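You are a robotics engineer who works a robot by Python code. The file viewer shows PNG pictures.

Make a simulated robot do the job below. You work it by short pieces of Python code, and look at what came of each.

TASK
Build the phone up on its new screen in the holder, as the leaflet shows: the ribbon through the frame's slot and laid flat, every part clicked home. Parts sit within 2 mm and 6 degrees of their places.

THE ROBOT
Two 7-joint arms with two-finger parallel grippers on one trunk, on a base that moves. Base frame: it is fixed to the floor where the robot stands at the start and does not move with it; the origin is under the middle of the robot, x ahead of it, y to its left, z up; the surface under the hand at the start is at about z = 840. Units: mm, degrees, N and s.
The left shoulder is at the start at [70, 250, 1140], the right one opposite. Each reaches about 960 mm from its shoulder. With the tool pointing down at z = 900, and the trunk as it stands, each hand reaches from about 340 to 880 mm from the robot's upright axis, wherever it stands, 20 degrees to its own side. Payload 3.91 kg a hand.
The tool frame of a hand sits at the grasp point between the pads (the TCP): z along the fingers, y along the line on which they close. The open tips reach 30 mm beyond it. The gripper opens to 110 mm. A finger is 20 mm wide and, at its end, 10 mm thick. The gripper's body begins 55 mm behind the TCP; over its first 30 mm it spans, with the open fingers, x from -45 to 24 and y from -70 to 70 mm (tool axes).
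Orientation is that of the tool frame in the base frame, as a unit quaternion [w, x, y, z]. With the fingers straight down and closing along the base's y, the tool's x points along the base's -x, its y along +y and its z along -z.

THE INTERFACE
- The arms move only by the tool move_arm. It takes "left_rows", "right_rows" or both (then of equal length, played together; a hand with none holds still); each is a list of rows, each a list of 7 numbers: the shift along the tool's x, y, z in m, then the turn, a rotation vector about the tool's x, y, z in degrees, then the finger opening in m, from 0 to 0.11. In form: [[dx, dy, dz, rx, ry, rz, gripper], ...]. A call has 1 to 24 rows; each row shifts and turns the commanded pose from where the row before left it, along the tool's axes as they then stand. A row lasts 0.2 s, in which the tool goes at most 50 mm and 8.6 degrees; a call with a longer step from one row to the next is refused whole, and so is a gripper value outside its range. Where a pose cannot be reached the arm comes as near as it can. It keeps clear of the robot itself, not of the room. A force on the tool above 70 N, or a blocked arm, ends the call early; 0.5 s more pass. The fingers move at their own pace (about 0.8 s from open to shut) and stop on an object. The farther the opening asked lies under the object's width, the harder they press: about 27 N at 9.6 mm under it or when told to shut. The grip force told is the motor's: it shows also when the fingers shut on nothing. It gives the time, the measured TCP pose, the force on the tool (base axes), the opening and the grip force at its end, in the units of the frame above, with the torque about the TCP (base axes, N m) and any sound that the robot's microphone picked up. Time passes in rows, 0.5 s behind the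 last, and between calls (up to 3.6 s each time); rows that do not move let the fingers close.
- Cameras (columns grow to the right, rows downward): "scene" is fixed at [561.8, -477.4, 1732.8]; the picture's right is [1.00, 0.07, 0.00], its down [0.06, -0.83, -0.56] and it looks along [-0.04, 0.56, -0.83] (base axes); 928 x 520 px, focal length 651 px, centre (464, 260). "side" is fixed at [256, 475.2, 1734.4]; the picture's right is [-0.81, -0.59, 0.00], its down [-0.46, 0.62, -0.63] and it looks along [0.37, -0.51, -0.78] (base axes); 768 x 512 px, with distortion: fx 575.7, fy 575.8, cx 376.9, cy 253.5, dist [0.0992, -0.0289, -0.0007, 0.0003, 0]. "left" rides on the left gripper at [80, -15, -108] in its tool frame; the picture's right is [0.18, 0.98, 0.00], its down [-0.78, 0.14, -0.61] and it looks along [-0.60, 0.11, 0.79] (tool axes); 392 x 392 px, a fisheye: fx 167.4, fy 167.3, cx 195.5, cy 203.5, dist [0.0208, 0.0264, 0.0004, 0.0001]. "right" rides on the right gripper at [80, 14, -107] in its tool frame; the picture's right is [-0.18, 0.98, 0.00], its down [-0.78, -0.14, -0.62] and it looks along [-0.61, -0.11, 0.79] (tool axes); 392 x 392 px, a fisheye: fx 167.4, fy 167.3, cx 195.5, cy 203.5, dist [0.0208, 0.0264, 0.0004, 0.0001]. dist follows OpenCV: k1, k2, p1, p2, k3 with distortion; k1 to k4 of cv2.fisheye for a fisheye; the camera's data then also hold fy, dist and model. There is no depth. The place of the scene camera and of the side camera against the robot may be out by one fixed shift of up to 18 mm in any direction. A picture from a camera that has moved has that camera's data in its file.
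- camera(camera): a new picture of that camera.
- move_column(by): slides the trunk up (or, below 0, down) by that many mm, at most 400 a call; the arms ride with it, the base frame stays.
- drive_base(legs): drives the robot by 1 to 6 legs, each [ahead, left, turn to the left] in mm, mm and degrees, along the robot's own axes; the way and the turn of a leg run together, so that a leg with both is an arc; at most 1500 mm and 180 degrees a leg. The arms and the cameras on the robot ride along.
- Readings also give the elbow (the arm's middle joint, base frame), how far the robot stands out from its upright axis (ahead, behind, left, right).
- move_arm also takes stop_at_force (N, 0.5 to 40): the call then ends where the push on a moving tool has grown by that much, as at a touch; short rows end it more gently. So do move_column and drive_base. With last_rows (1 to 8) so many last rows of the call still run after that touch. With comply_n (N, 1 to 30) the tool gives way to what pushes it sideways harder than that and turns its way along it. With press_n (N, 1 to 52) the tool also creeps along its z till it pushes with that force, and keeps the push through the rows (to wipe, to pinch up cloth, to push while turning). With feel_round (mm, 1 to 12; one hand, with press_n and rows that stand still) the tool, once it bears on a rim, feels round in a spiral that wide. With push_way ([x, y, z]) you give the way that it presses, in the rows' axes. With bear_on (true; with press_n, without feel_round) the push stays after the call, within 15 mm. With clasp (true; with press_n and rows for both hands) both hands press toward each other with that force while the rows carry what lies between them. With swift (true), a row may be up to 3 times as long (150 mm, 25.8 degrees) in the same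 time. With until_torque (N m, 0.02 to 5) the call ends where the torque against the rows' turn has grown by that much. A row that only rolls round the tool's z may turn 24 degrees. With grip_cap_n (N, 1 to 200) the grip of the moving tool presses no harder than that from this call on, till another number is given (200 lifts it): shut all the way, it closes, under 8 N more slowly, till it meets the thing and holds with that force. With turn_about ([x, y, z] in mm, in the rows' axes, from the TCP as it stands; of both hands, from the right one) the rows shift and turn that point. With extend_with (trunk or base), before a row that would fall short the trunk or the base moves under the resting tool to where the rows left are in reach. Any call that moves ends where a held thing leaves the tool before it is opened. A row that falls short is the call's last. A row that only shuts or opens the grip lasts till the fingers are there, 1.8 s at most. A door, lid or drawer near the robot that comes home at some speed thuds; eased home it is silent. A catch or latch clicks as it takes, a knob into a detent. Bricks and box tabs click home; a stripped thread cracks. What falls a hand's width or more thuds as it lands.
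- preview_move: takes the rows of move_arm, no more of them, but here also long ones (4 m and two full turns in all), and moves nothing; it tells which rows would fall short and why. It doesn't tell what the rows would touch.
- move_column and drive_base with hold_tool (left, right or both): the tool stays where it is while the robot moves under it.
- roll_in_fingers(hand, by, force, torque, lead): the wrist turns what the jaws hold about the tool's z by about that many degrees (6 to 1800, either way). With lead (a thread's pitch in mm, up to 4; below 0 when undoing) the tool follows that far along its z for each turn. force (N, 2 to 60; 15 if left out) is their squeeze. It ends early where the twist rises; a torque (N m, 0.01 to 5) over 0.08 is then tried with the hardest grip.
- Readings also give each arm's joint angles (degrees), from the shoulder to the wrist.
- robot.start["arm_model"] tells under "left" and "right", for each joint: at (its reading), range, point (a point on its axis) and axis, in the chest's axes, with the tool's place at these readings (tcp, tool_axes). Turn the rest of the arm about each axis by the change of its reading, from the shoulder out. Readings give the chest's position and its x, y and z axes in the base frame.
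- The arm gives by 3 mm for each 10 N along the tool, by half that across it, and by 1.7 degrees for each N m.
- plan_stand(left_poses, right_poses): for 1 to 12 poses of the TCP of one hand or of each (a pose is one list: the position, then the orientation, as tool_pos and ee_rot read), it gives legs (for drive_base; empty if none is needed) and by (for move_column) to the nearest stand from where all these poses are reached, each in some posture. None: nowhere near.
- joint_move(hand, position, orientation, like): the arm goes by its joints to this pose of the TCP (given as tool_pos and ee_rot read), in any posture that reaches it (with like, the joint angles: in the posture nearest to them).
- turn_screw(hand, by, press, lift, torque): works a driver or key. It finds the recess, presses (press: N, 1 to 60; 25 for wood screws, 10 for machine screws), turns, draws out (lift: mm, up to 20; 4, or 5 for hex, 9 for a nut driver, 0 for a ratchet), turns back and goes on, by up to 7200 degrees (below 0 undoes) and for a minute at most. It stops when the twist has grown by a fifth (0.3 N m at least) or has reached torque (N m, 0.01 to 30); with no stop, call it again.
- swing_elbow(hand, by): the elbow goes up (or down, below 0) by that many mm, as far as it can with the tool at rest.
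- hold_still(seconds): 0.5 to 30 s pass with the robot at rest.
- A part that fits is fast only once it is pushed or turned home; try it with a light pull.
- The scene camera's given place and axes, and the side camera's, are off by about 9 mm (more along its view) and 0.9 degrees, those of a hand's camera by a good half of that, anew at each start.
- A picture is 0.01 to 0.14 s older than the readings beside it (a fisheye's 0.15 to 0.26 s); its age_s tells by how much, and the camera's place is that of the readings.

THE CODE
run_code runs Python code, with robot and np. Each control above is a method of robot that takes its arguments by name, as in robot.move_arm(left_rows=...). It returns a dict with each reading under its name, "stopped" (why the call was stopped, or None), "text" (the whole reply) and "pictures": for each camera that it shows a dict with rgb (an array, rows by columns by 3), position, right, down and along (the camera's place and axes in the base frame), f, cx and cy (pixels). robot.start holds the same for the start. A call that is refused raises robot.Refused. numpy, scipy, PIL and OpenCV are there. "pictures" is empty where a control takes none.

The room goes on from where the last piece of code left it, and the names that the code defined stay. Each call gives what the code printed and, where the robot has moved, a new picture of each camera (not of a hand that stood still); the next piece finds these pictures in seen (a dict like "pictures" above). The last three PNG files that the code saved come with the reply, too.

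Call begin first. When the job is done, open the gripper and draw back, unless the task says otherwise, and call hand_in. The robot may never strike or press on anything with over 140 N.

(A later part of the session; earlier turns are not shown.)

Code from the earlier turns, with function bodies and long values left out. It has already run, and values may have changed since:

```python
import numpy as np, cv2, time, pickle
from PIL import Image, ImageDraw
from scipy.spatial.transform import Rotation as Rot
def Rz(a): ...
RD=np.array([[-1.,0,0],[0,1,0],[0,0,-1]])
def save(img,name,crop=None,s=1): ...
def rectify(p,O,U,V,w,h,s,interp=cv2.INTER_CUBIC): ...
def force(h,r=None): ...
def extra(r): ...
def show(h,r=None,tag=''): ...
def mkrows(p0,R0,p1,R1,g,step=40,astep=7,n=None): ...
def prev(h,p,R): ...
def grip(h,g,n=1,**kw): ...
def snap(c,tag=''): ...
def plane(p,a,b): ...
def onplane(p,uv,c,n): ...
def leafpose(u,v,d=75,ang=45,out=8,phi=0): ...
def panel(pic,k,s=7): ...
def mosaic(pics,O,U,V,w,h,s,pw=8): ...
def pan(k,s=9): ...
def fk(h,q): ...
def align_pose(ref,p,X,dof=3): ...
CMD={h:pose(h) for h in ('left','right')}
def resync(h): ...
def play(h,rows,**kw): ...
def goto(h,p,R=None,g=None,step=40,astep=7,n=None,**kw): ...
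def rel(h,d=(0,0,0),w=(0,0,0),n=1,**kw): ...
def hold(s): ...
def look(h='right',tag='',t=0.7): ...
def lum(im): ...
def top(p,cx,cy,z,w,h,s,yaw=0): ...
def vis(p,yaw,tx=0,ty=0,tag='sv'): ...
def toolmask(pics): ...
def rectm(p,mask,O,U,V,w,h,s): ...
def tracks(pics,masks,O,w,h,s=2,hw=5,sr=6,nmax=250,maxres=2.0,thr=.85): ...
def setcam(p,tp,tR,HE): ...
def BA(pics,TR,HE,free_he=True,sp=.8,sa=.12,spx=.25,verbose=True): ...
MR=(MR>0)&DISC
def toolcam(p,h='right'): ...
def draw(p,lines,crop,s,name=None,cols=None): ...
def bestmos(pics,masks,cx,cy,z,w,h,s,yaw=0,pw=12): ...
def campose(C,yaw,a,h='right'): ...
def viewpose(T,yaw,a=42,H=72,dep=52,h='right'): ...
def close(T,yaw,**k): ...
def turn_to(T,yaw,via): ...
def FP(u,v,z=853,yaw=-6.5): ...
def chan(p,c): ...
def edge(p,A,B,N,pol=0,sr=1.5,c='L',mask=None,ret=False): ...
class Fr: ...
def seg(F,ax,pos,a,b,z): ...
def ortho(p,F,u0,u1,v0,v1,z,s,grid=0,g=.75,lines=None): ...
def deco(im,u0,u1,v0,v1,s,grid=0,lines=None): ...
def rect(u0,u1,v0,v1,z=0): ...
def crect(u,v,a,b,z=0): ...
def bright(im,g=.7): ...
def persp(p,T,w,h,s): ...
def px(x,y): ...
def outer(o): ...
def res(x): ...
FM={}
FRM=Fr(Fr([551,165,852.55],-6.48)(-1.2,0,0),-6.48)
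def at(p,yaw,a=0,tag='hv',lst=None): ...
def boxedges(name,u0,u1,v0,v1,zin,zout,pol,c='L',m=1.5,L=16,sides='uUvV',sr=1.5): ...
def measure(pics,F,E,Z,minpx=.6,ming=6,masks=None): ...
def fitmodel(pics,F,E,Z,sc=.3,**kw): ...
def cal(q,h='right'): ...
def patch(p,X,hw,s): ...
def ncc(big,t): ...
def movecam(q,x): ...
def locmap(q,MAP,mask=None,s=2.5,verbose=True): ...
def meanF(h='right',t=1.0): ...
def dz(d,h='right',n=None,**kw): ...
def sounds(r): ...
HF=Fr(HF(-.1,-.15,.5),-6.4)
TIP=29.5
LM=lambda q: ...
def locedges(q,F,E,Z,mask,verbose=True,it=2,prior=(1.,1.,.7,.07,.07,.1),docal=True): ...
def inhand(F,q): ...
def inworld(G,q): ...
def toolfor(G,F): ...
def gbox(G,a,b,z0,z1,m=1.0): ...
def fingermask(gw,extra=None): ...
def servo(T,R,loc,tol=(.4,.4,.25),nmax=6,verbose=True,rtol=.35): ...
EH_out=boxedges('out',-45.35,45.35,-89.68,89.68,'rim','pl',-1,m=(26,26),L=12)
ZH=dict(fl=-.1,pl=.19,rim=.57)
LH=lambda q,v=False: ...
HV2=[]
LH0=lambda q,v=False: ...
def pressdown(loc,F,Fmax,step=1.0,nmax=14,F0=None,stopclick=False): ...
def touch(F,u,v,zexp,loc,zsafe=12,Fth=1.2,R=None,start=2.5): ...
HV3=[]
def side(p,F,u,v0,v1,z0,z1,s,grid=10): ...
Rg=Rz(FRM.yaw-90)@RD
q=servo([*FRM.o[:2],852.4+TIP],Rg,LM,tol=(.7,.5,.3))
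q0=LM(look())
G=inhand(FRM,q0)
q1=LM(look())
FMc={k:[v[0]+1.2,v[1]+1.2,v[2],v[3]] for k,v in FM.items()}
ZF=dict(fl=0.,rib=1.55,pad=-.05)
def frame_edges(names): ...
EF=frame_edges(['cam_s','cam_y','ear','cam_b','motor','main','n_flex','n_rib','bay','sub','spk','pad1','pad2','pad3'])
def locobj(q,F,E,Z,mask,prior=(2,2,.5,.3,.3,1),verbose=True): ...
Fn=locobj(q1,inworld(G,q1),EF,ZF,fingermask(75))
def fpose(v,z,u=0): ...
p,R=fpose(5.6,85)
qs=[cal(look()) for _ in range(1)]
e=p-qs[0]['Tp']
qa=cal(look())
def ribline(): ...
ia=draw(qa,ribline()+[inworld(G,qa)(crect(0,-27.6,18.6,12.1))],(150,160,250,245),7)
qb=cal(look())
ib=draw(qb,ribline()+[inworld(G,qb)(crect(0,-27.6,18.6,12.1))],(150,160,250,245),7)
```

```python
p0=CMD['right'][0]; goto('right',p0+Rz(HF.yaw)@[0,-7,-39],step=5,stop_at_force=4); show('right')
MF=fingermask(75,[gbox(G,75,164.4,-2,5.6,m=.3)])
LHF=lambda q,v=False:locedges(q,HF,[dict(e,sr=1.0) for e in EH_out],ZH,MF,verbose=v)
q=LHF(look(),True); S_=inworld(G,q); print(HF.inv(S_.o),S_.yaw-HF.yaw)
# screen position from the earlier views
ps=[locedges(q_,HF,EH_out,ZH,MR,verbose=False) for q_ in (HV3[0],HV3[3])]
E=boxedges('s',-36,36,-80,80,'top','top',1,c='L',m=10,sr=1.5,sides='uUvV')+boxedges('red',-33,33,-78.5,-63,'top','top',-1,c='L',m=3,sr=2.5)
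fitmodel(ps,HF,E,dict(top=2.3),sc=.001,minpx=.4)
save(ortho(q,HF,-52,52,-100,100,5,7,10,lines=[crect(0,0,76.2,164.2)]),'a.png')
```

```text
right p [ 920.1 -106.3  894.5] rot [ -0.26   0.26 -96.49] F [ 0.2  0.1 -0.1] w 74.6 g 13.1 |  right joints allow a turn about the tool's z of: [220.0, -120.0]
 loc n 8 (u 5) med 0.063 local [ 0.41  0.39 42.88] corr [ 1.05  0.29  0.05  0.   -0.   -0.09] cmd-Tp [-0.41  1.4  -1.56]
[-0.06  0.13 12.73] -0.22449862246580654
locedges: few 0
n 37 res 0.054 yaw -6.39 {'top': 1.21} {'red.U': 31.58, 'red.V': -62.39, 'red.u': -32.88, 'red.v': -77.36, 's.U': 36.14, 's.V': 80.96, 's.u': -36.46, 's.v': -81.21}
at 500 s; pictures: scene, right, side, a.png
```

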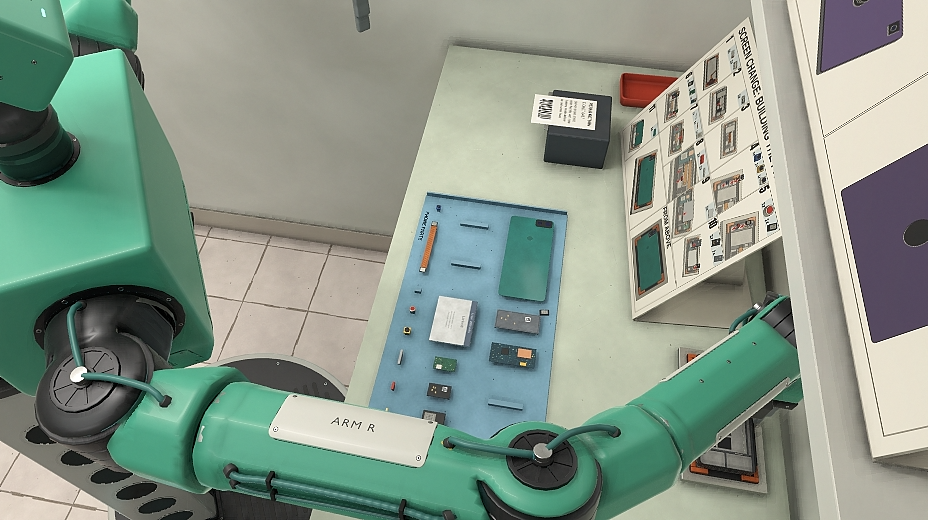

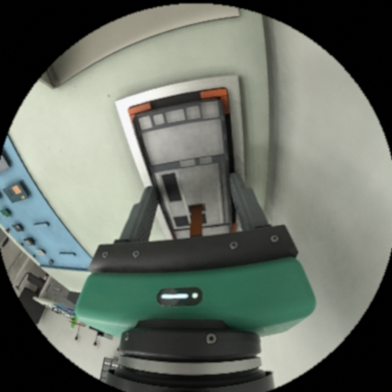

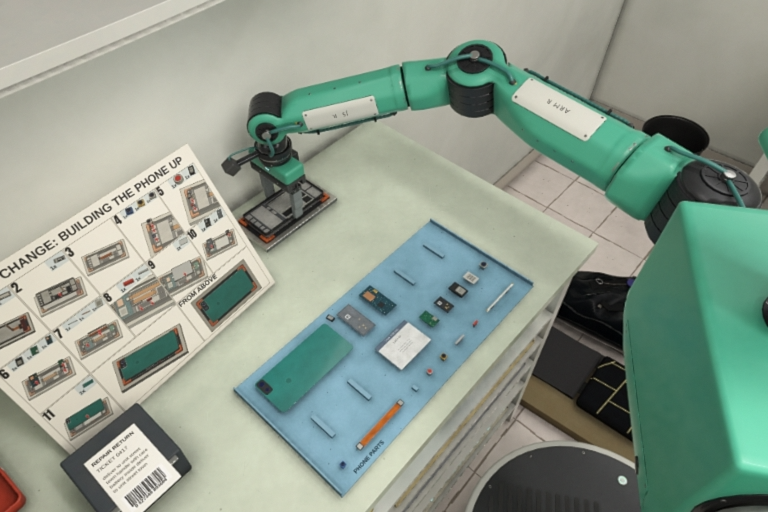

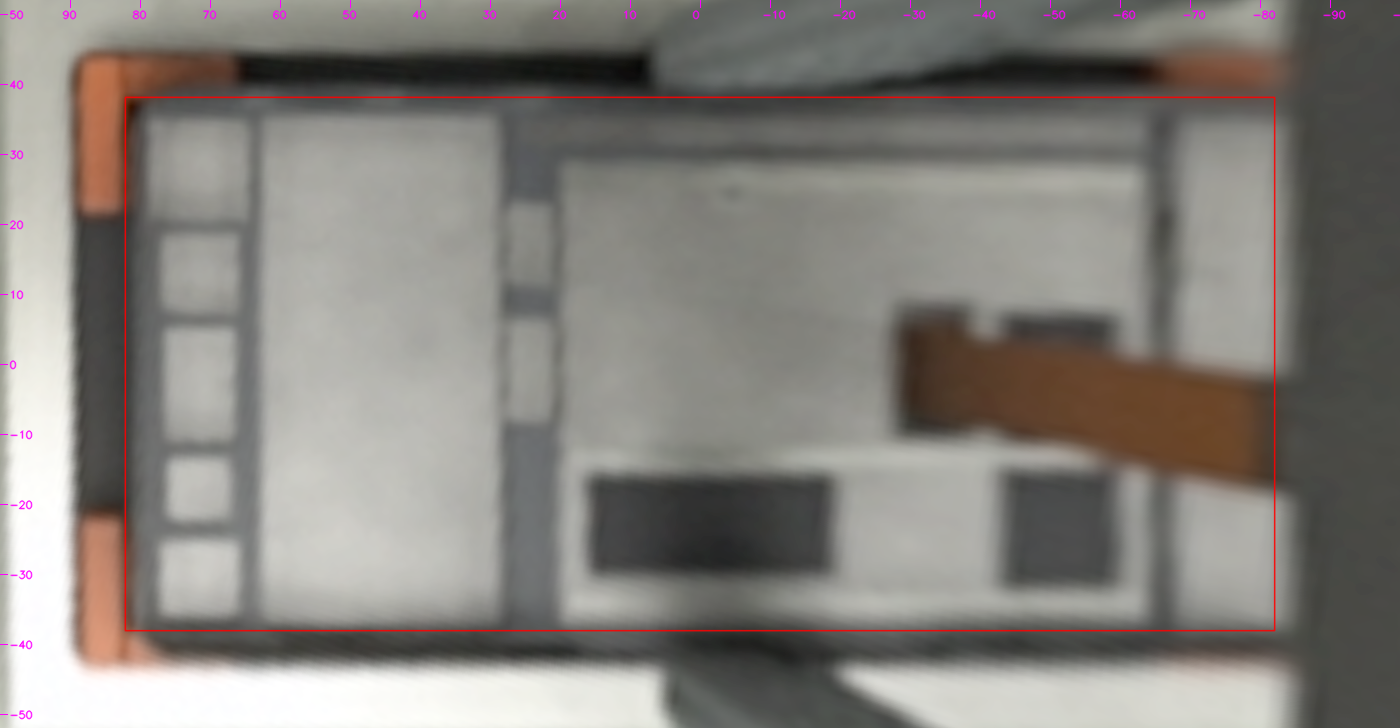

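```python
p,Rc=CMD['right']; goto('right',p+[0,0,-3.5],Rz(.15)@Rc); q=LHF(look(),True); S_=inworld(G,q); print(HF.inv(S_.o),S_.yaw-HF.yaw)
def lower(loc,F,G,Fmax,step=1.0,nmax=10,F0=None):
    F0=meanF(t=1.5) if F0 is None else F0; d=0
    for i in range(nmax):
        r=dz(-step); d+=step; s=sounds(r); r2=hold(.8); f=np.array(r2['right_mean force'])-F0; s+=sounds(r2)
        q=snap('right'); q['cmd']=CMD['right']; q=loc(q); W=inworld(G,q); print('  part',F.inv(W.o),'yaw %.2f'%(W.yaw-F.yaw),'F',f,'T',r2['right_wrist_torque'],s)
        if f[2]>Fmax or any('click' in x for x in s): break
    return q,d
F0_=meanF(t=2); q,d=lower(LHF,HF,G,4,F0=F0_)
Fn=locobj(q,inworld(G,q),EF[:-4*3],ZF,fingermask(75))
save(ortho(q,HF,-52,52,-100,100,5,7,10,lines=[crect(0,0,76.2,164.2)]),'a.png')
```

```text
loc n 7 (u 4) med 0.049 local [-0.13  0.61 39.04] corr [ 1.09  0.17  0.06  0.   -0.   -0.08] cmd-Tp [ 0.1   1.12 -1.22]
[-0.6   0.35  8.89] -0.2148478638019986
  part [-0.36 -0.25  7.82] yaw -0.19 F [-0.41 -0.13  0.15] T [0.02, 0.01, 0.01] []
  part [-0.29 -0.33  7.29] yaw -0.16 F [-0.22  0.57  0.94] T [-0.02, -0.02, 0.01] []
  part [-0.29 -0.35  7.29] yaw -0.16 F [-0.21  1.02  1.  ] T [-0.05, -0.01, -0.01] []
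  part [-0.23 -0.35  6.57] yaw -0.14 F [-0.12  1.18  1.19] T [-0.06, -0.02, 0.01] []
  part [-0.2  -0.36  6.21] yaw -0.12 F [-0.13  1.86  1.96] T [-0.07, 0.04, -0.04] []
  part [-0.21 -0.3   6.21] yaw -0.12 F [0.32 1.5  4.74] T [-0.02, 0.03, -0.03] []
 obj n,res (54, 0.11747732999223971) shift [-0.02 -0.1  -0.25] rot [0.02 0.17 0.  ]
at 510 s; pictures: scene, right, side, a.png
```

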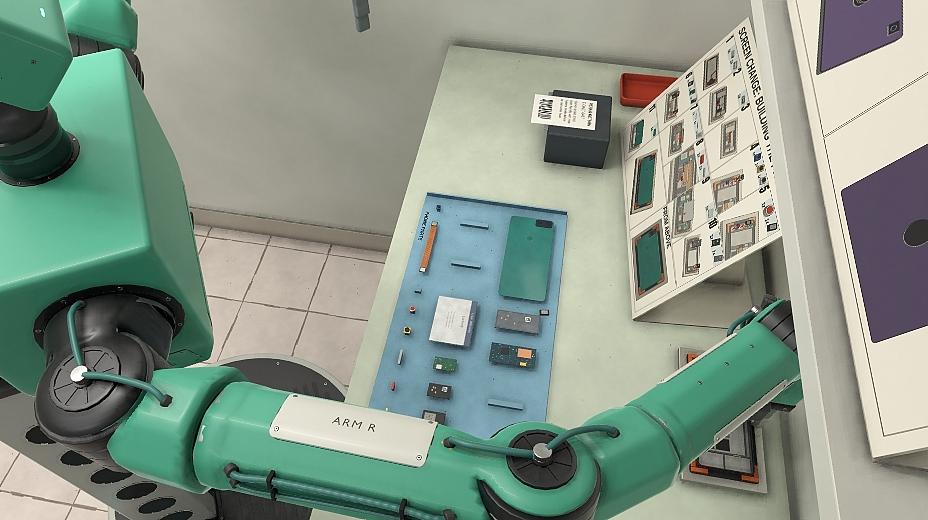

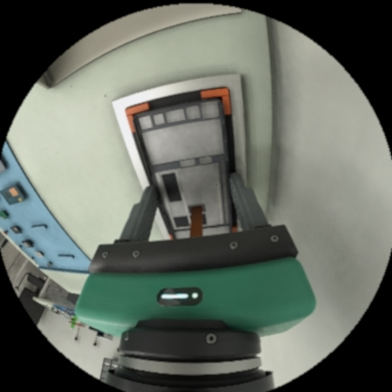

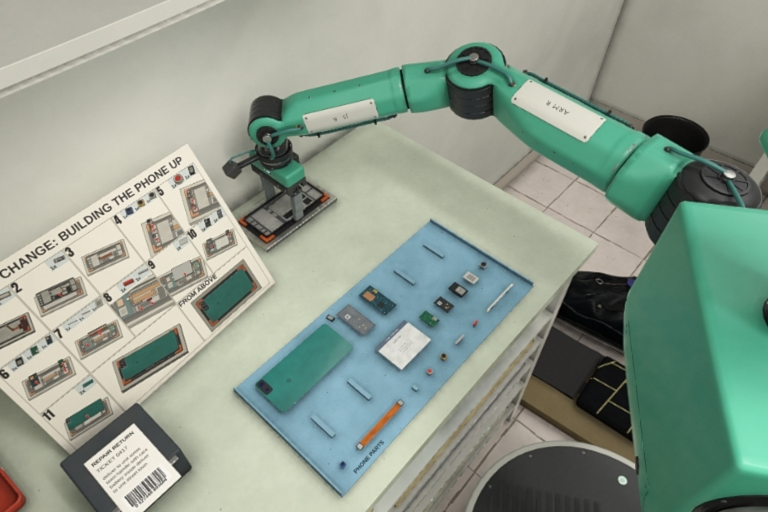

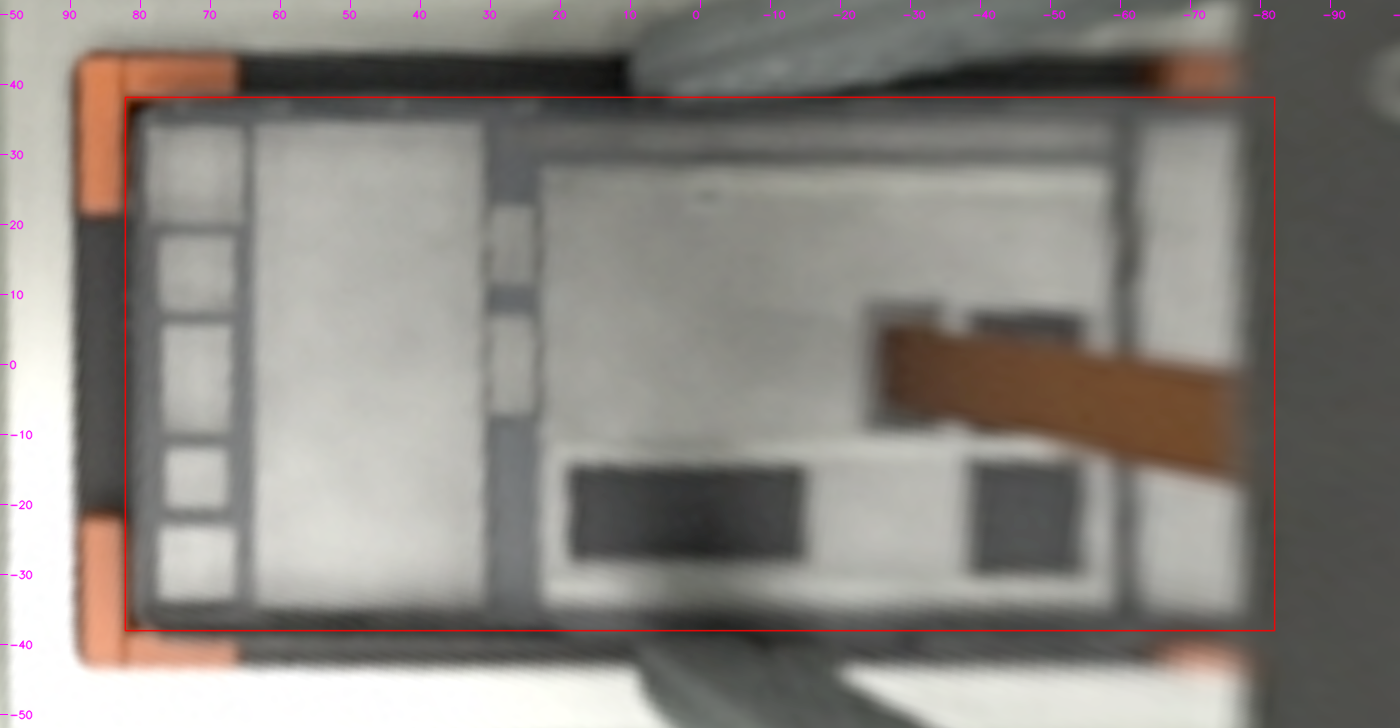

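```python
q,d=lower(LHF,HF,G,16,F0=F0_,nmax=9)
Fn=locobj(q,inworld(G,q),EF[:-4*3],ZF,fingermask(75)); show('right')
```

```text
part [-0.35 -0.26  3.79] yaw -0.20 F [0.62 1.32 3.78] T [0.02, 0.02, 0.03] ['heard: snap']
  part [-0.37 -0.27  3.74] yaw -0.20 F [0.69 1.59 4.72] T [-0.02, 0.02, 0.04] []
  part [-0.39 -0.26  3.71] yaw -0.21 F [-0.06  0.68  6.6 ] T [-0.01, 0.04, 0.05] []
  part [-0.37 -0.26  3.69] yaw -0.20 F [0.14 0.41 8.78] T [0.01, 0.06, 0.0] []
  part [-0.41 -0.25  3.69] yaw -0.21 F [ 0.6   0.24 10.77] T [-0.03, 0.05, 0.01] []
  part [-0.45 -0.14  3.48] yaw -0.32 F [ 0.31 -1.79 12.46] T [-0.02, 0.05, 0.05] []
  part [-0.43  0.01  3.4 ] yaw -0.34 F [-0.43 -2.33 13.85] T [-0.07, 0.01, -0.02] []
  part [-0.44  0.12  2.56] yaw -0.35 F [-0.35 -0.82 14.38] T [-0.06, 0.05, -0.05] []
  part [-0.31  0.26  1.91] yaw -0.32 F [-2.71 -0.89 14.33] T [-0.07, 0.13, -0.03] []
 obj n,res (54, 0.09751243097149888) shift [-0.05 -0.24  1.68] rot [0.47 0.2  0.1 ]
 right p [ 920.7 -104.7  882.4] rot [ -0.39   0.26 -96.49] F [-3.2 -1.2 14.2] w 74.5 g 12.6 |
at 521 s; pictures: scene, right, side
```

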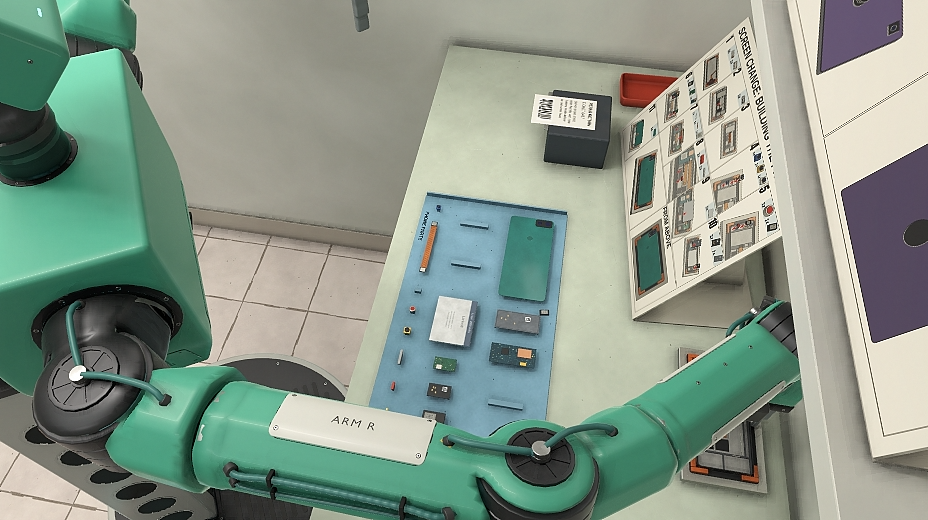

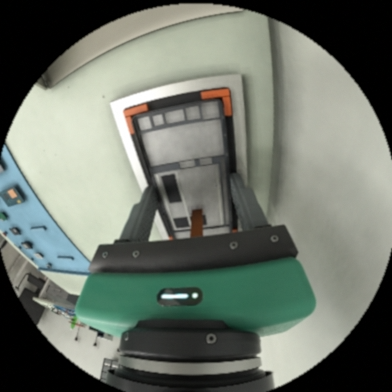

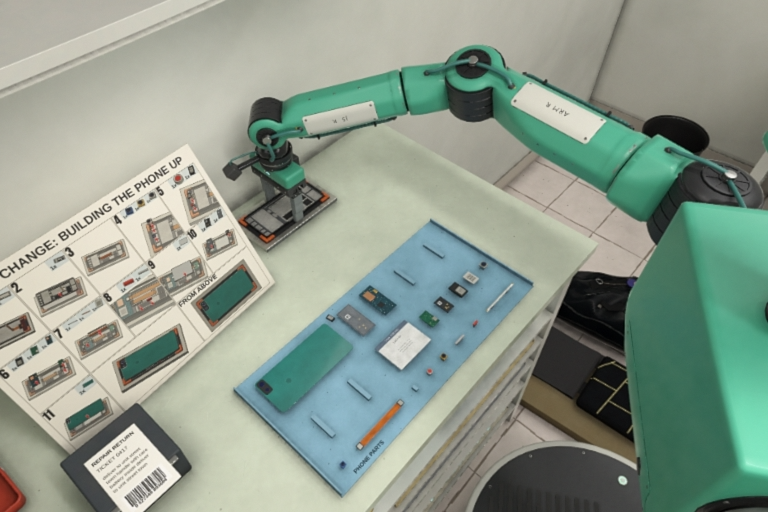

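```python
dz(6.5,n=2); print(meanF()-F0_); r=grip('right',86,n=3); print(sounds(r)); dz(12,n=2)
M86=fingermask(86); q=locedges(look(),HF,EH_out,ZH,M86)
PH=locobj(q,Fr(HF(-.3,-.2,3.7),HF.yaw-.1),[e for e in EF if e['k'][:4]!='pad2'],ZF,M86,prior=(2,2,.5,.1,.1,1)); print(PH,HF.inv(PH.o))
save(ortho(q,PH,-50,50,-100,100,0,7,10,lines=[crect(0,-27.6,18.6,12.1),crect(0.1,48.1,68.6,32.6),crect(27.1,72.5,13.6,13.6),crect(-27.9,72.5,10.6,10.6)]),'a.png')
dz(80,n=4); goto('right',[850,-140,990],Rz(-50)@RD,g=110); HV4=[]
at([850,-150,960],-30,0,lst=HV4); at([865,-135,905],-6,42,lst=HV4); at([870,-100,905],-6,42,lst=HV4)
save(np.hstack([side(cal(q_),PH,0,-45,45,-10,70,8) for q_ in HV4[1:]]),'b.png')
```

```text
[0.09 0.78 3.22]
[]
 loc n 18 (u 15) med 0.043 local [ 0.53  0.55 43.39] corr [ 1.25 -0.76  0.55 -0.01 -0.   -0.  ] cmd-Tp [-0.55  1.25 -2.07]
 obj n,res (66, 0.12035130198154081) shift [ 0.02 -0.05  0.31] rot [ 0.12 -0.01  0.1 ]
Fr([ 920.07 -106.35  855.51] yaw -6.40) [-0.28 -0.25  4.01]
at 533 s; pictures: scene, right, side, a.png, b.png
```

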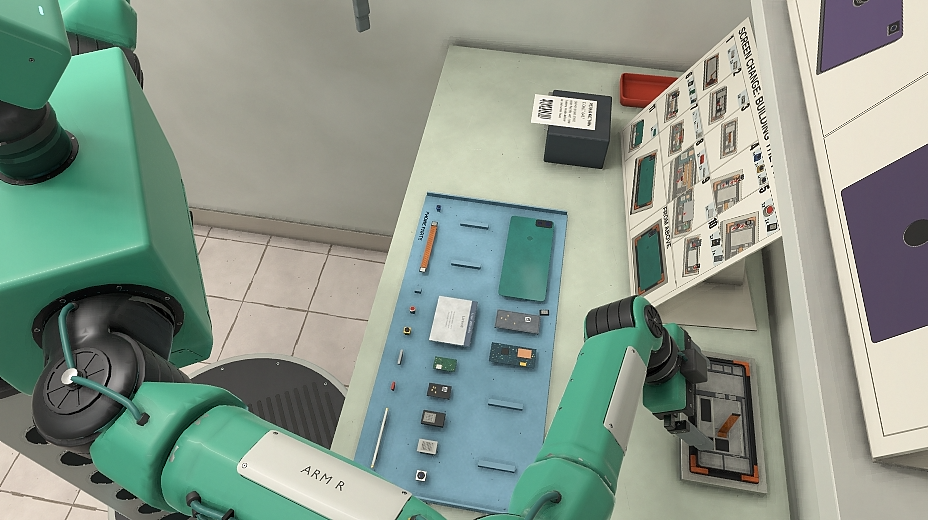

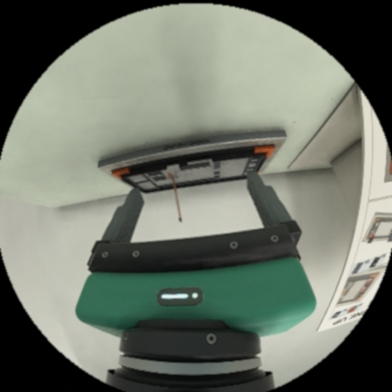

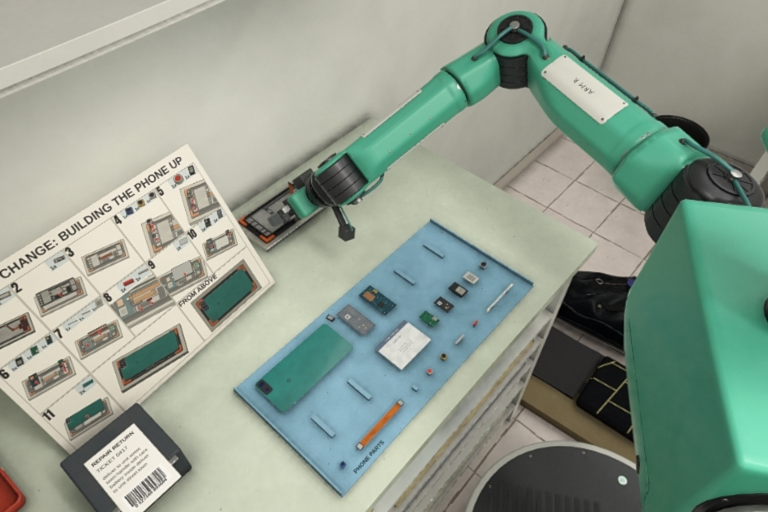

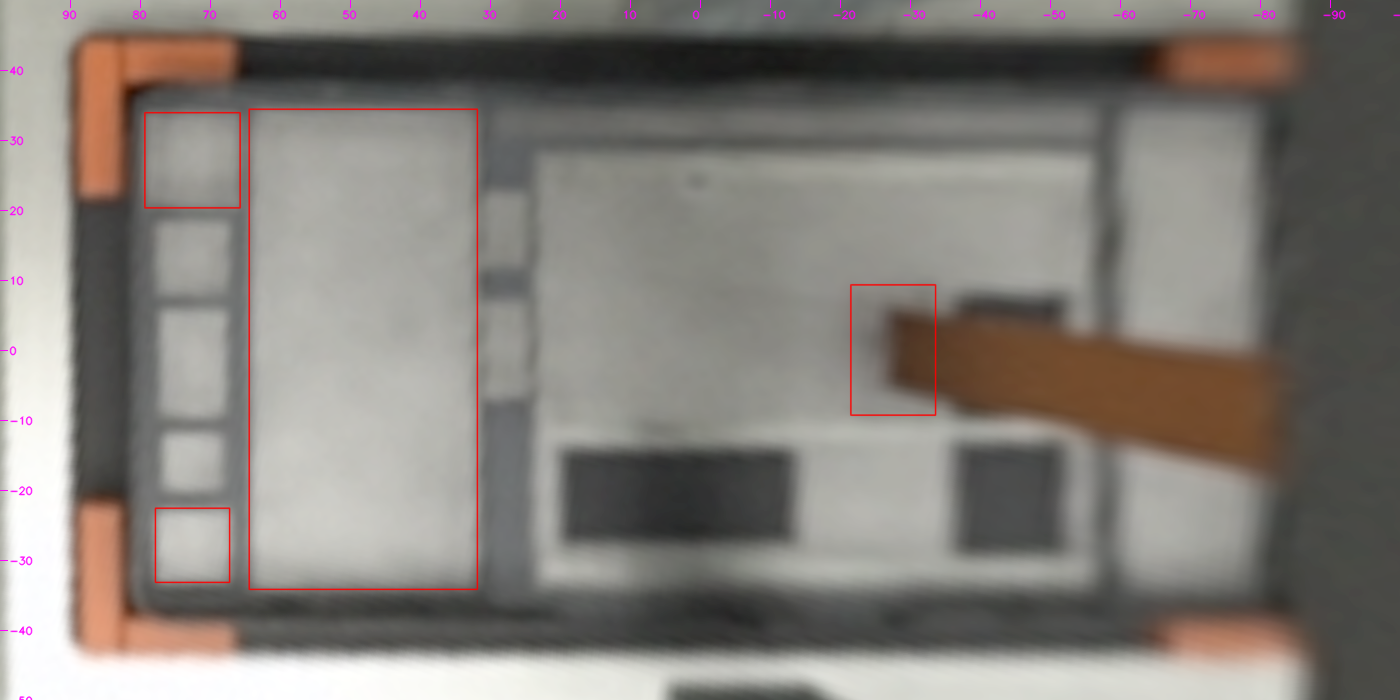

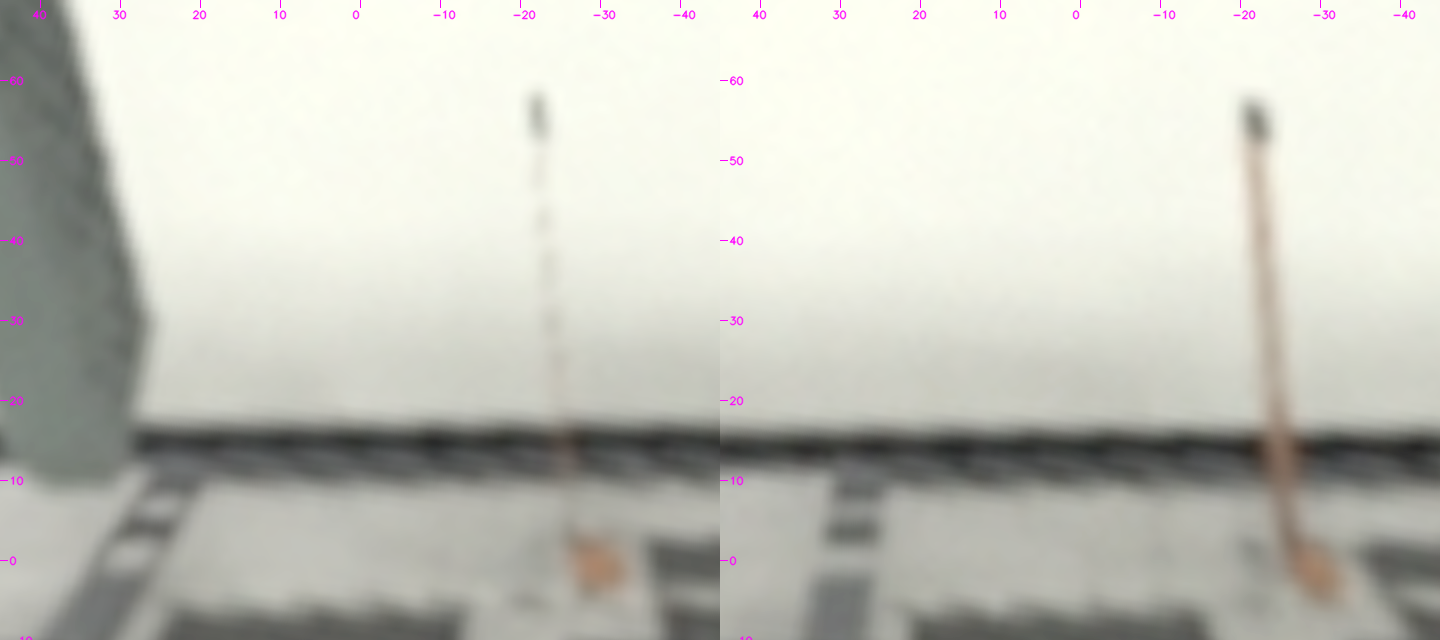

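```python
goto('right',[850,-150,990],Rz(-40)@RD,g=0); Rg=Rz(PH.yaw-90)@RD
goto('right',PH(0,-48,125),Rg); goto('right',PH(0,-48,TIP+36),step=20)
EFn=[e for e in EF if e['k'][:4] not in('pad2',)]
def LP(q,v=False,extra=None,E=None): return locedges(q,PH,E or EFn,ZF,fingermask(q['gw'],extra),verbose=v,prior=(1.2,1.2,.7,.05,.05,.1))
q=LP(look(),True); off=CMD['right'][0]-q['Tp']
ims=[]
for ve,ze in ((-15,34),(5,26),(18,14),(24,6)):
    r=goto('right',PH(0,ve-10,TIP+ze)+off,step=4,stop_at_force=5); show('right'); q=LP(look()); ims.append(ortho(q,PH,-25,25,-40,45,0,8,10)); print(PH.inv(q['Tp'])-[0,0,TIP])
    if r['stopped']: break
save(np.vstack([np.hstack(ims[:2]),np.hstack(ims[2:])]) if len(ims)==4 else np.hstack(ims),'a.png')
```

```text
loc n 71 (u 38) med 0.111 local [  2.25 -50.71  67.97] corr [ 1.31  0.13  0.43 -0.03  0.01  0.02] cmd-Tp [-1.93  2.95 -2.46]
 right p [ 915.8 -129.4  916.9] rot [  0.39   0.26 -96.65] F [-0.5 -0.3 -0.1] w 0.0 g 21.3 |  right joints allow a turn about the tool's z of: [220.0, -120.0]
[ -0.85 -23.1   33.11]
 right p [ 919.2 -110.3  910.3] rot [  0.39   0.26 -96.65] F [ 0.2 -0.4 -0.6] w 0.0 g 20.9 |  right joints allow a turn about the tool's z of: [220.0, -120.0]
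[-0.29 -3.84 25.92]
 right p [919.5 -97.1 897.7] rot [  0.39   0.26 -96.65] F [-0.4 -0.2  0.4] w 0.0 g 21.1 |  right joints allow a turn about the tool's z of: [220.0, -120.0]
[-1.13  8.94 13.37]
 right p [921.1 -91.7 889.5] rot [  0.39   0.26 -96.65] F [-0.1  0.1 -0.3] w 0.0 g 21.6 |  right joints allow a turn about the tool's z of: [220.0, -120.0]
[-0.96 15.17  5.55]
at 549 s; pictures: scene, right, side, a.png
```

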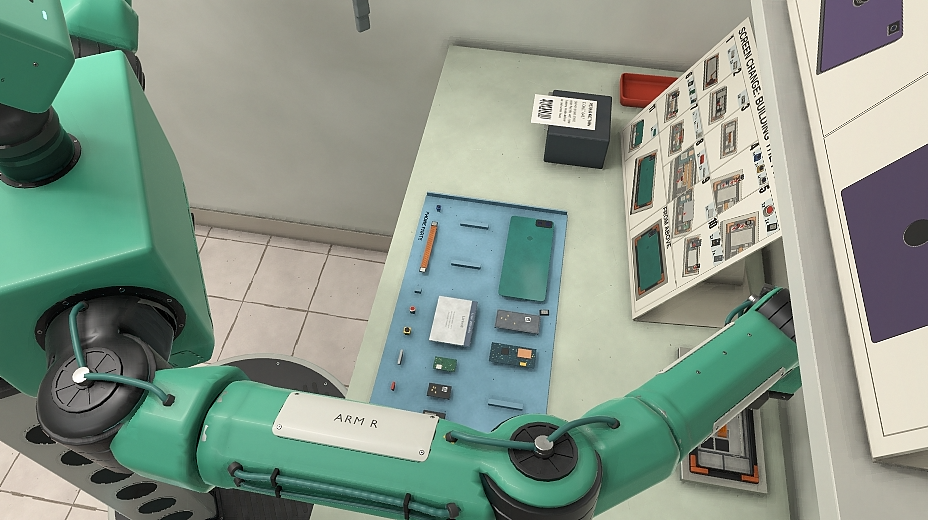

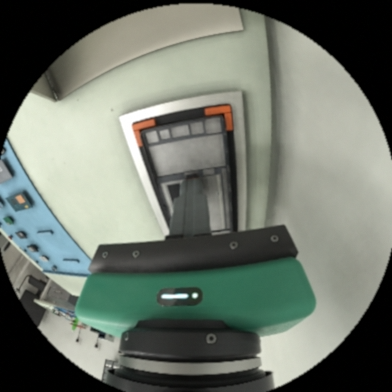

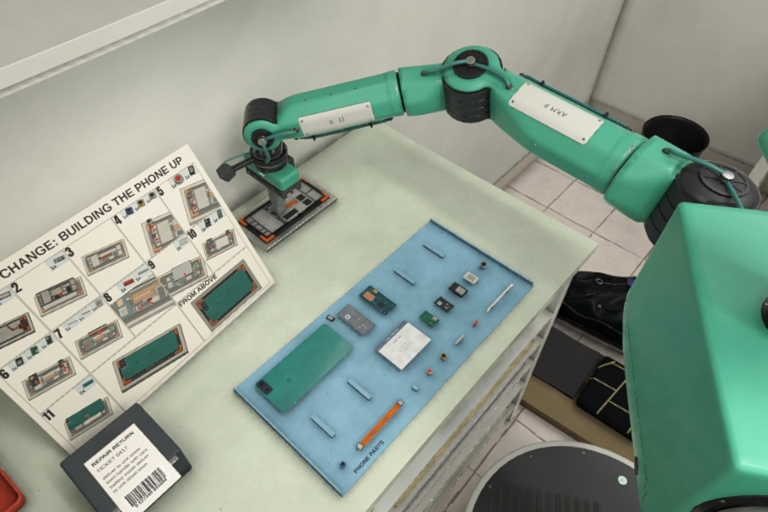

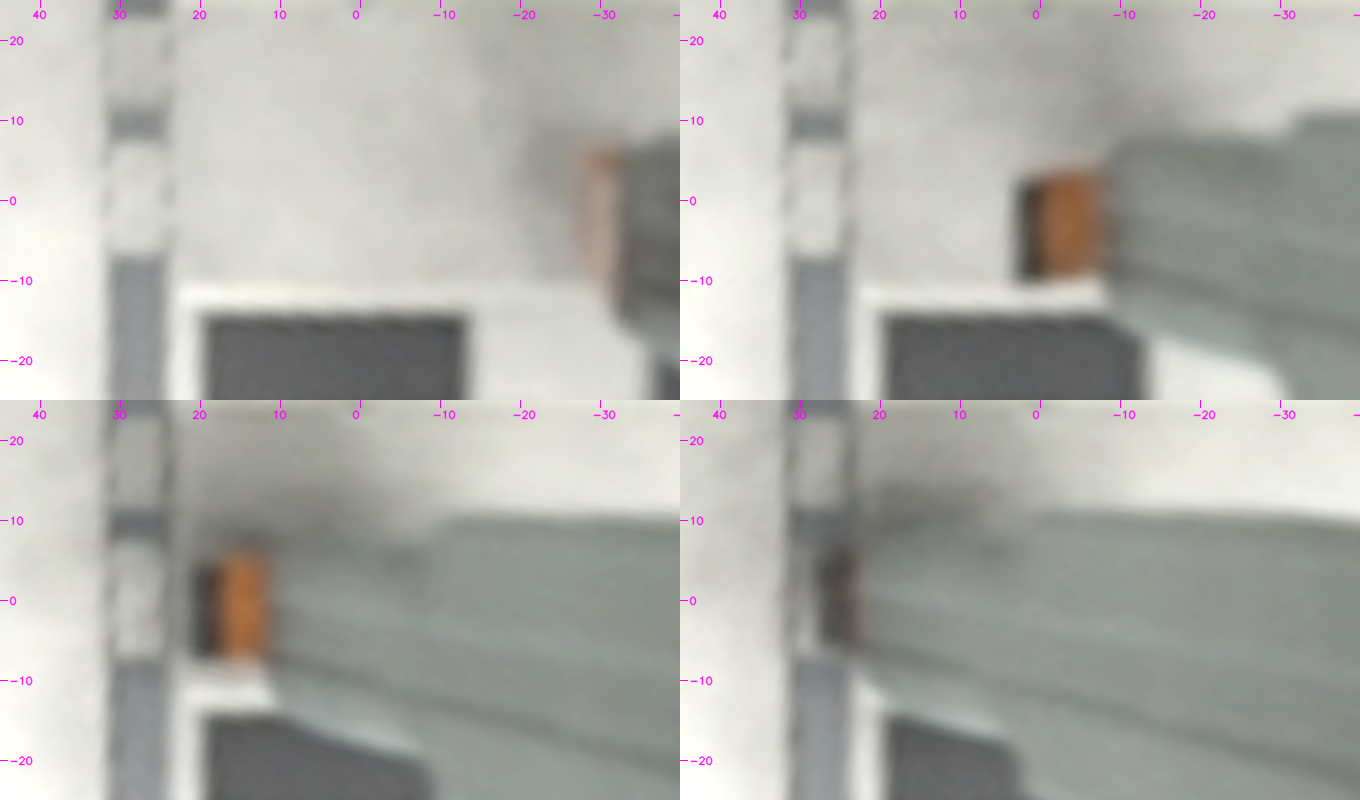

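```python
p,_=CMD['right']; goto('right',p+Rz(PH.yaw)@[1,7,-1],step=4)
def pressdown(loc,F,Fmax,step=1.0,nmax=14,F0=None,stopclick=True):
    F0=meanF(t=1.5) if F0 is None else F0; d=0; snapd=False
    for i in range(nmax):
        r=dz(-step); d+=step; s=sounds(r); r2=hold(.8); f=np.array(r2['right_mean force'])-F0; s+=sounds(r2)
        q=snap('right'); q['cmd']=CMD['right']; q=loc(q); print('  tip',F.inv(q['Tp'])-[0,0,TIP],'F',f,'T',r2['right_wrist_torque'],s)
        snapd|=any('heard' in x for x in s)
        if f[2]>Fmax or (stopclick and snapd): break
    return q,d
q,d=pressdown(LP,PH,9)
dz(d+3,n=2); q=LP(look(),True); i1=ortho(q,PH,-25,25,-40,45,0,8,10)
p,_=CMD['right']; goto('right',p+Rz(PH.yaw)@[0,-10,25],g=70,step=10); q=LP(look(t=1.5),True)
save(np.hstack([i1,ortho(q,PH,-25,25,-40,45,0,8,10)]),'a.png')
```

```text
tip [ 0.45 20.52  2.82] F [ 0.1  -0.05 -0.06] T [-0.02, 0.01, -0.01] []
  tip [ 0.06 20.75  2.68] F [ 1.83 -0.53  1.84] T [0.02, -0.05, -0.02] []
  tip [ 0.1  20.77  2.62] F [ 0.85 -1.68  2.6 ] T [-0.01, -0.03, -0.05] []
  tip [ 0.1  20.71  2.55] F [ 0.41 -1.79  4.12] T [-0.04, -0.05, -0.04] []
  tip [ 0.06 20.72  2.48] F [ 0.39 -2.41  6.09] T [0.01, -0.01, 0.0] []
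  tip [ 0.07 20.7   2.39] F [ 0.16 -2.53  7.53] T [-0.03, -0.04, 0.0] []
  tip [ 0.12 20.67  2.37] F [ 0.62 -1.6   9.05] T [-0.01, -0.02, 0.02] []
 loc n 43 (u 24) med 0.11 local [-0.16 20.85 37.45] corr [-0.23 -0.68 -0.1  -0.01 -0.01  0.18] cmd-Tp [-0.76  2.97 -2.43]
 loc n 62 (u 39) med 0.124 local [ 1.05 11.7  61.51] corr [ 1.36 -0.06  0.26 -0.    0.    0.19] cmd-Tp [-2.05  2.31 -1.47]
at 563 s; pictures: scene, right, side, a.png
```

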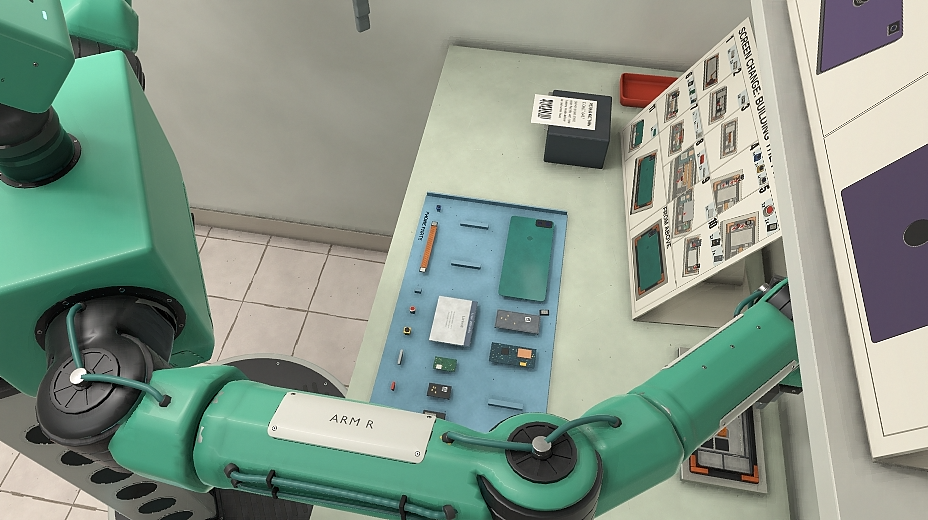

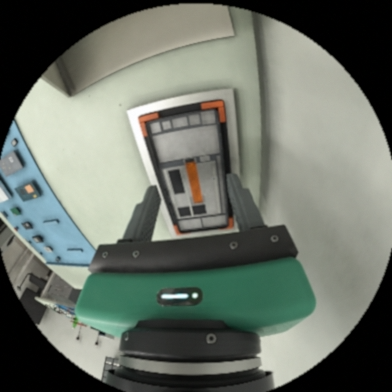

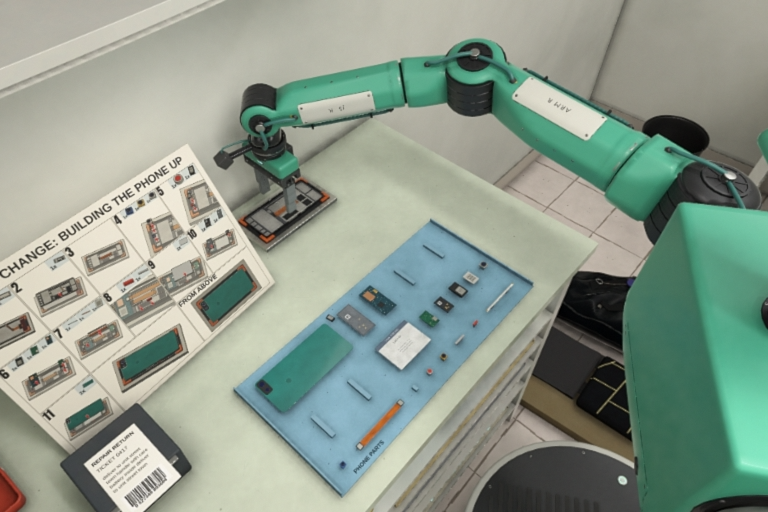

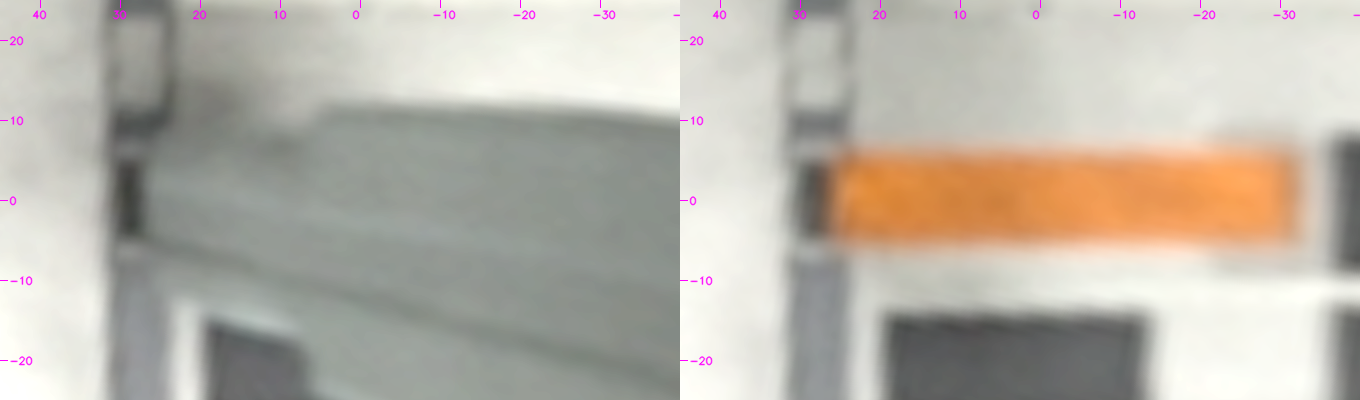

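```python
grip('right',0); EFn=[e for e in EF if e['k'][:5] not in('n_rib',)]
touch(PH,0,48,0,LP); touch(PH,-22,28,1.5,LP); touch(PH,2,0,1.5,LP);touch(PH,0,25,2.5,LP)
save(np.hstack([cv2.resize(np.array(Image.open('panel3.png'))[250:650,100:750],None,fx=1.3,fy=1.3),cv2.resize(np.array(Image.open('panel8.png'))[220:620,100:750],None,fx=1.3,fy=1.3)]),'a.png')
```

```text
touch (0, 48) tip [-1.36 48.27  0.61] F [-0.18  0.47  1.88] T [0.02, -0.01, -0.02] []
touch (-22, 28) tip [-22.67  29.04   2.38] F [ 0.34 -1.36  2.41] T [-0.05, -0.05, 0.02] []
touch (2, 0) tip [1.83 0.22 1.02] F [ 0.77 -1.12  2.3 ] T [-0.05, -0.01, 0.0] []
touch (0, 25) tip [ 0.19 25.29  2.62] F [-0.41  0.74  3.88] T [0.02, -0.01, 0.0] []
at 604 s; pictures: scene, right, side, a.png
```

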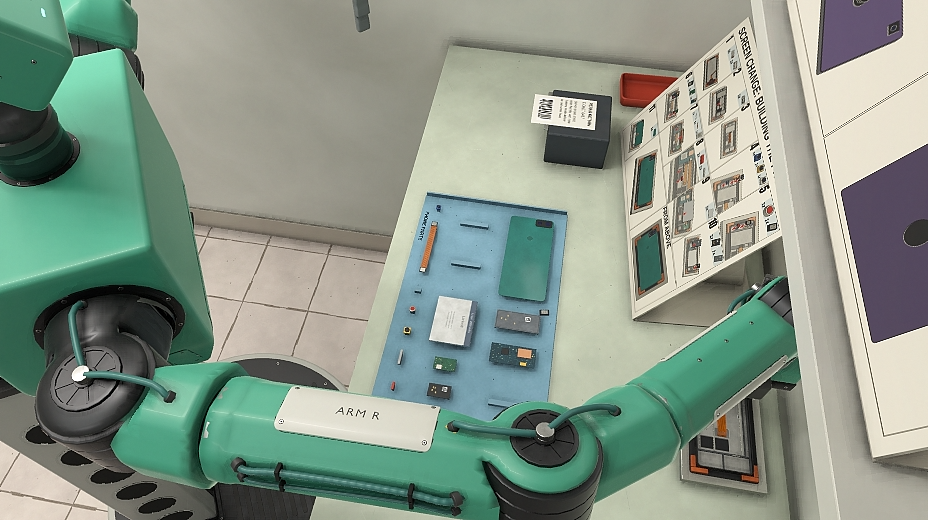

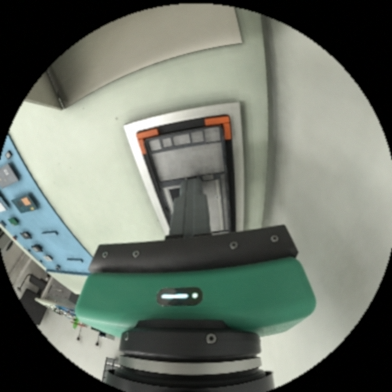

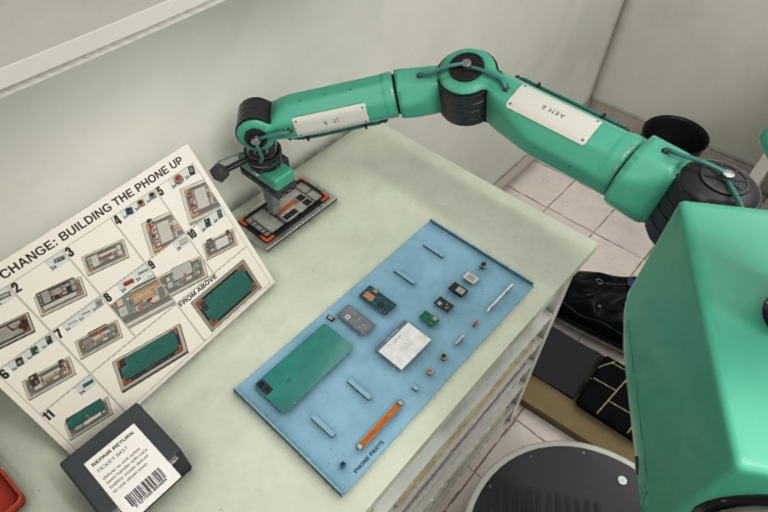

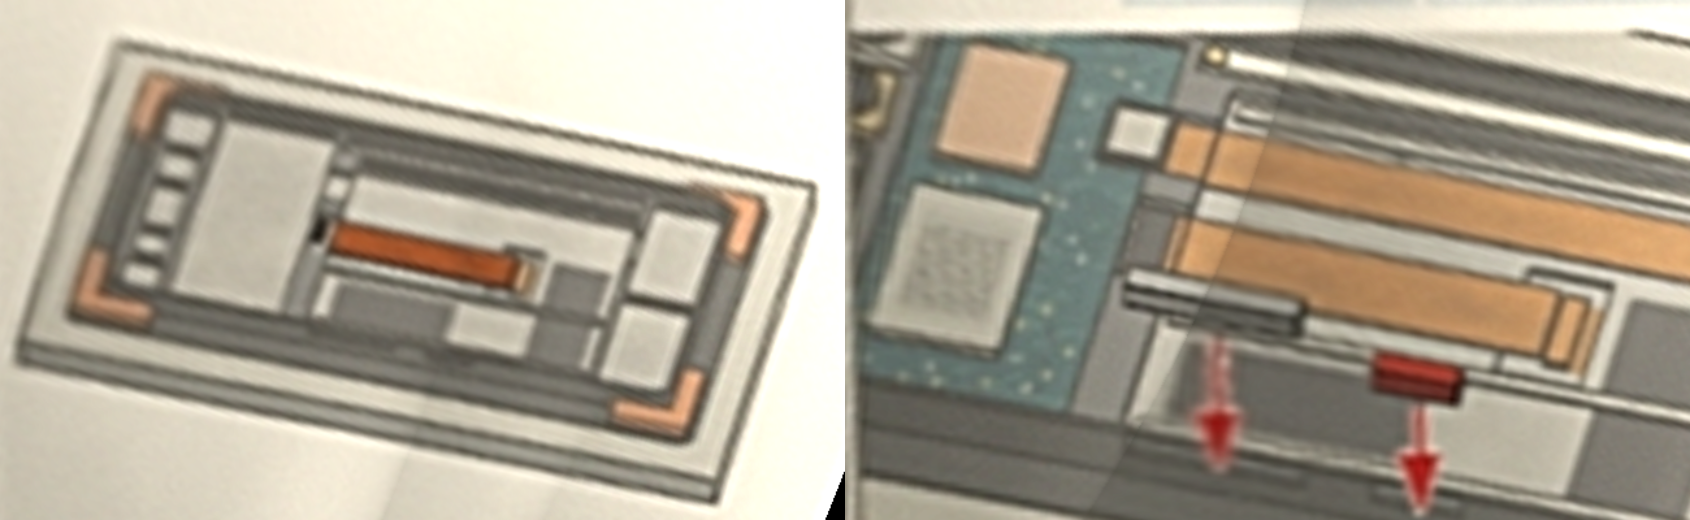

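```python
dz(10); grip('right',80); goto('right',PH(-45,26,TIP+14),step=20); q=servo(PH(-45,26,TIP+5.5),Rg,LP,tol=(1,.6,.8),rtol=.6)
q,d=pressdown(LP,PH,9); dz(d+20,n=3); q=LP(look(),True)
save(ortho(q,PH,-40,40,-85,85,0,7,10),'a.png')
```

```text
servo 0 err [ -2.54   2.58 -10.1 ] rot [-0.16 -0.15  0.18]
  servo 1 err [ 0.32 -0.72 -0.22] rot [-0.09 -0.22  0.06]
  tip [-45.36  26.16   4.77] F [-0.16 -0.13 -0.13] T [0.02, 0.0, 0.0] []
  tip [-45.3   25.67   3.71] F [-0.08  0.12 -0.13] T [0.03, -0.01, 0.01] []
  tip [-45.46  26.24   2.74] F [-0.03  0.03  0.01] T [0.01, 0.0, 0.0] []
  tip [-46.47  25.55   1.91] F [-0.22 -0.3   0.21] T [0.0, -0.02, 0.0] []
  tip [-46.61  25.45   1.69] F [-0.11  0.44  2.04] T [-0.01, -0.12, 0.01] []
  tip [-46.58  25.46   1.72] F [-0.2   0.46  3.87] T [0.02, -0.17, 0.01] []
  tip [-46.68  25.41   1.47] F [-0.59  0.62  5.74] T [-0.02, -0.2, 0.01] []
  tip [-46.75  25.39   1.12] F [-0.52 -0.31  7.34] T [-0.03, -0.31, 0.0] []
  tip [-46.84  25.61   1.11] F [-1.13 -1.3   9.46] T [-0.07, -0.36, -0.05] []
 loc n 51 (u 30) med 0.12 local [-47.13  26.03  54.91] corr [ 0.25 -1.47  0.52 -0.01  0.    0.24] cmd-Tp [-0.43  2.33 -1.51]
at 623 s; pictures: scene, right, side, a.png
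```

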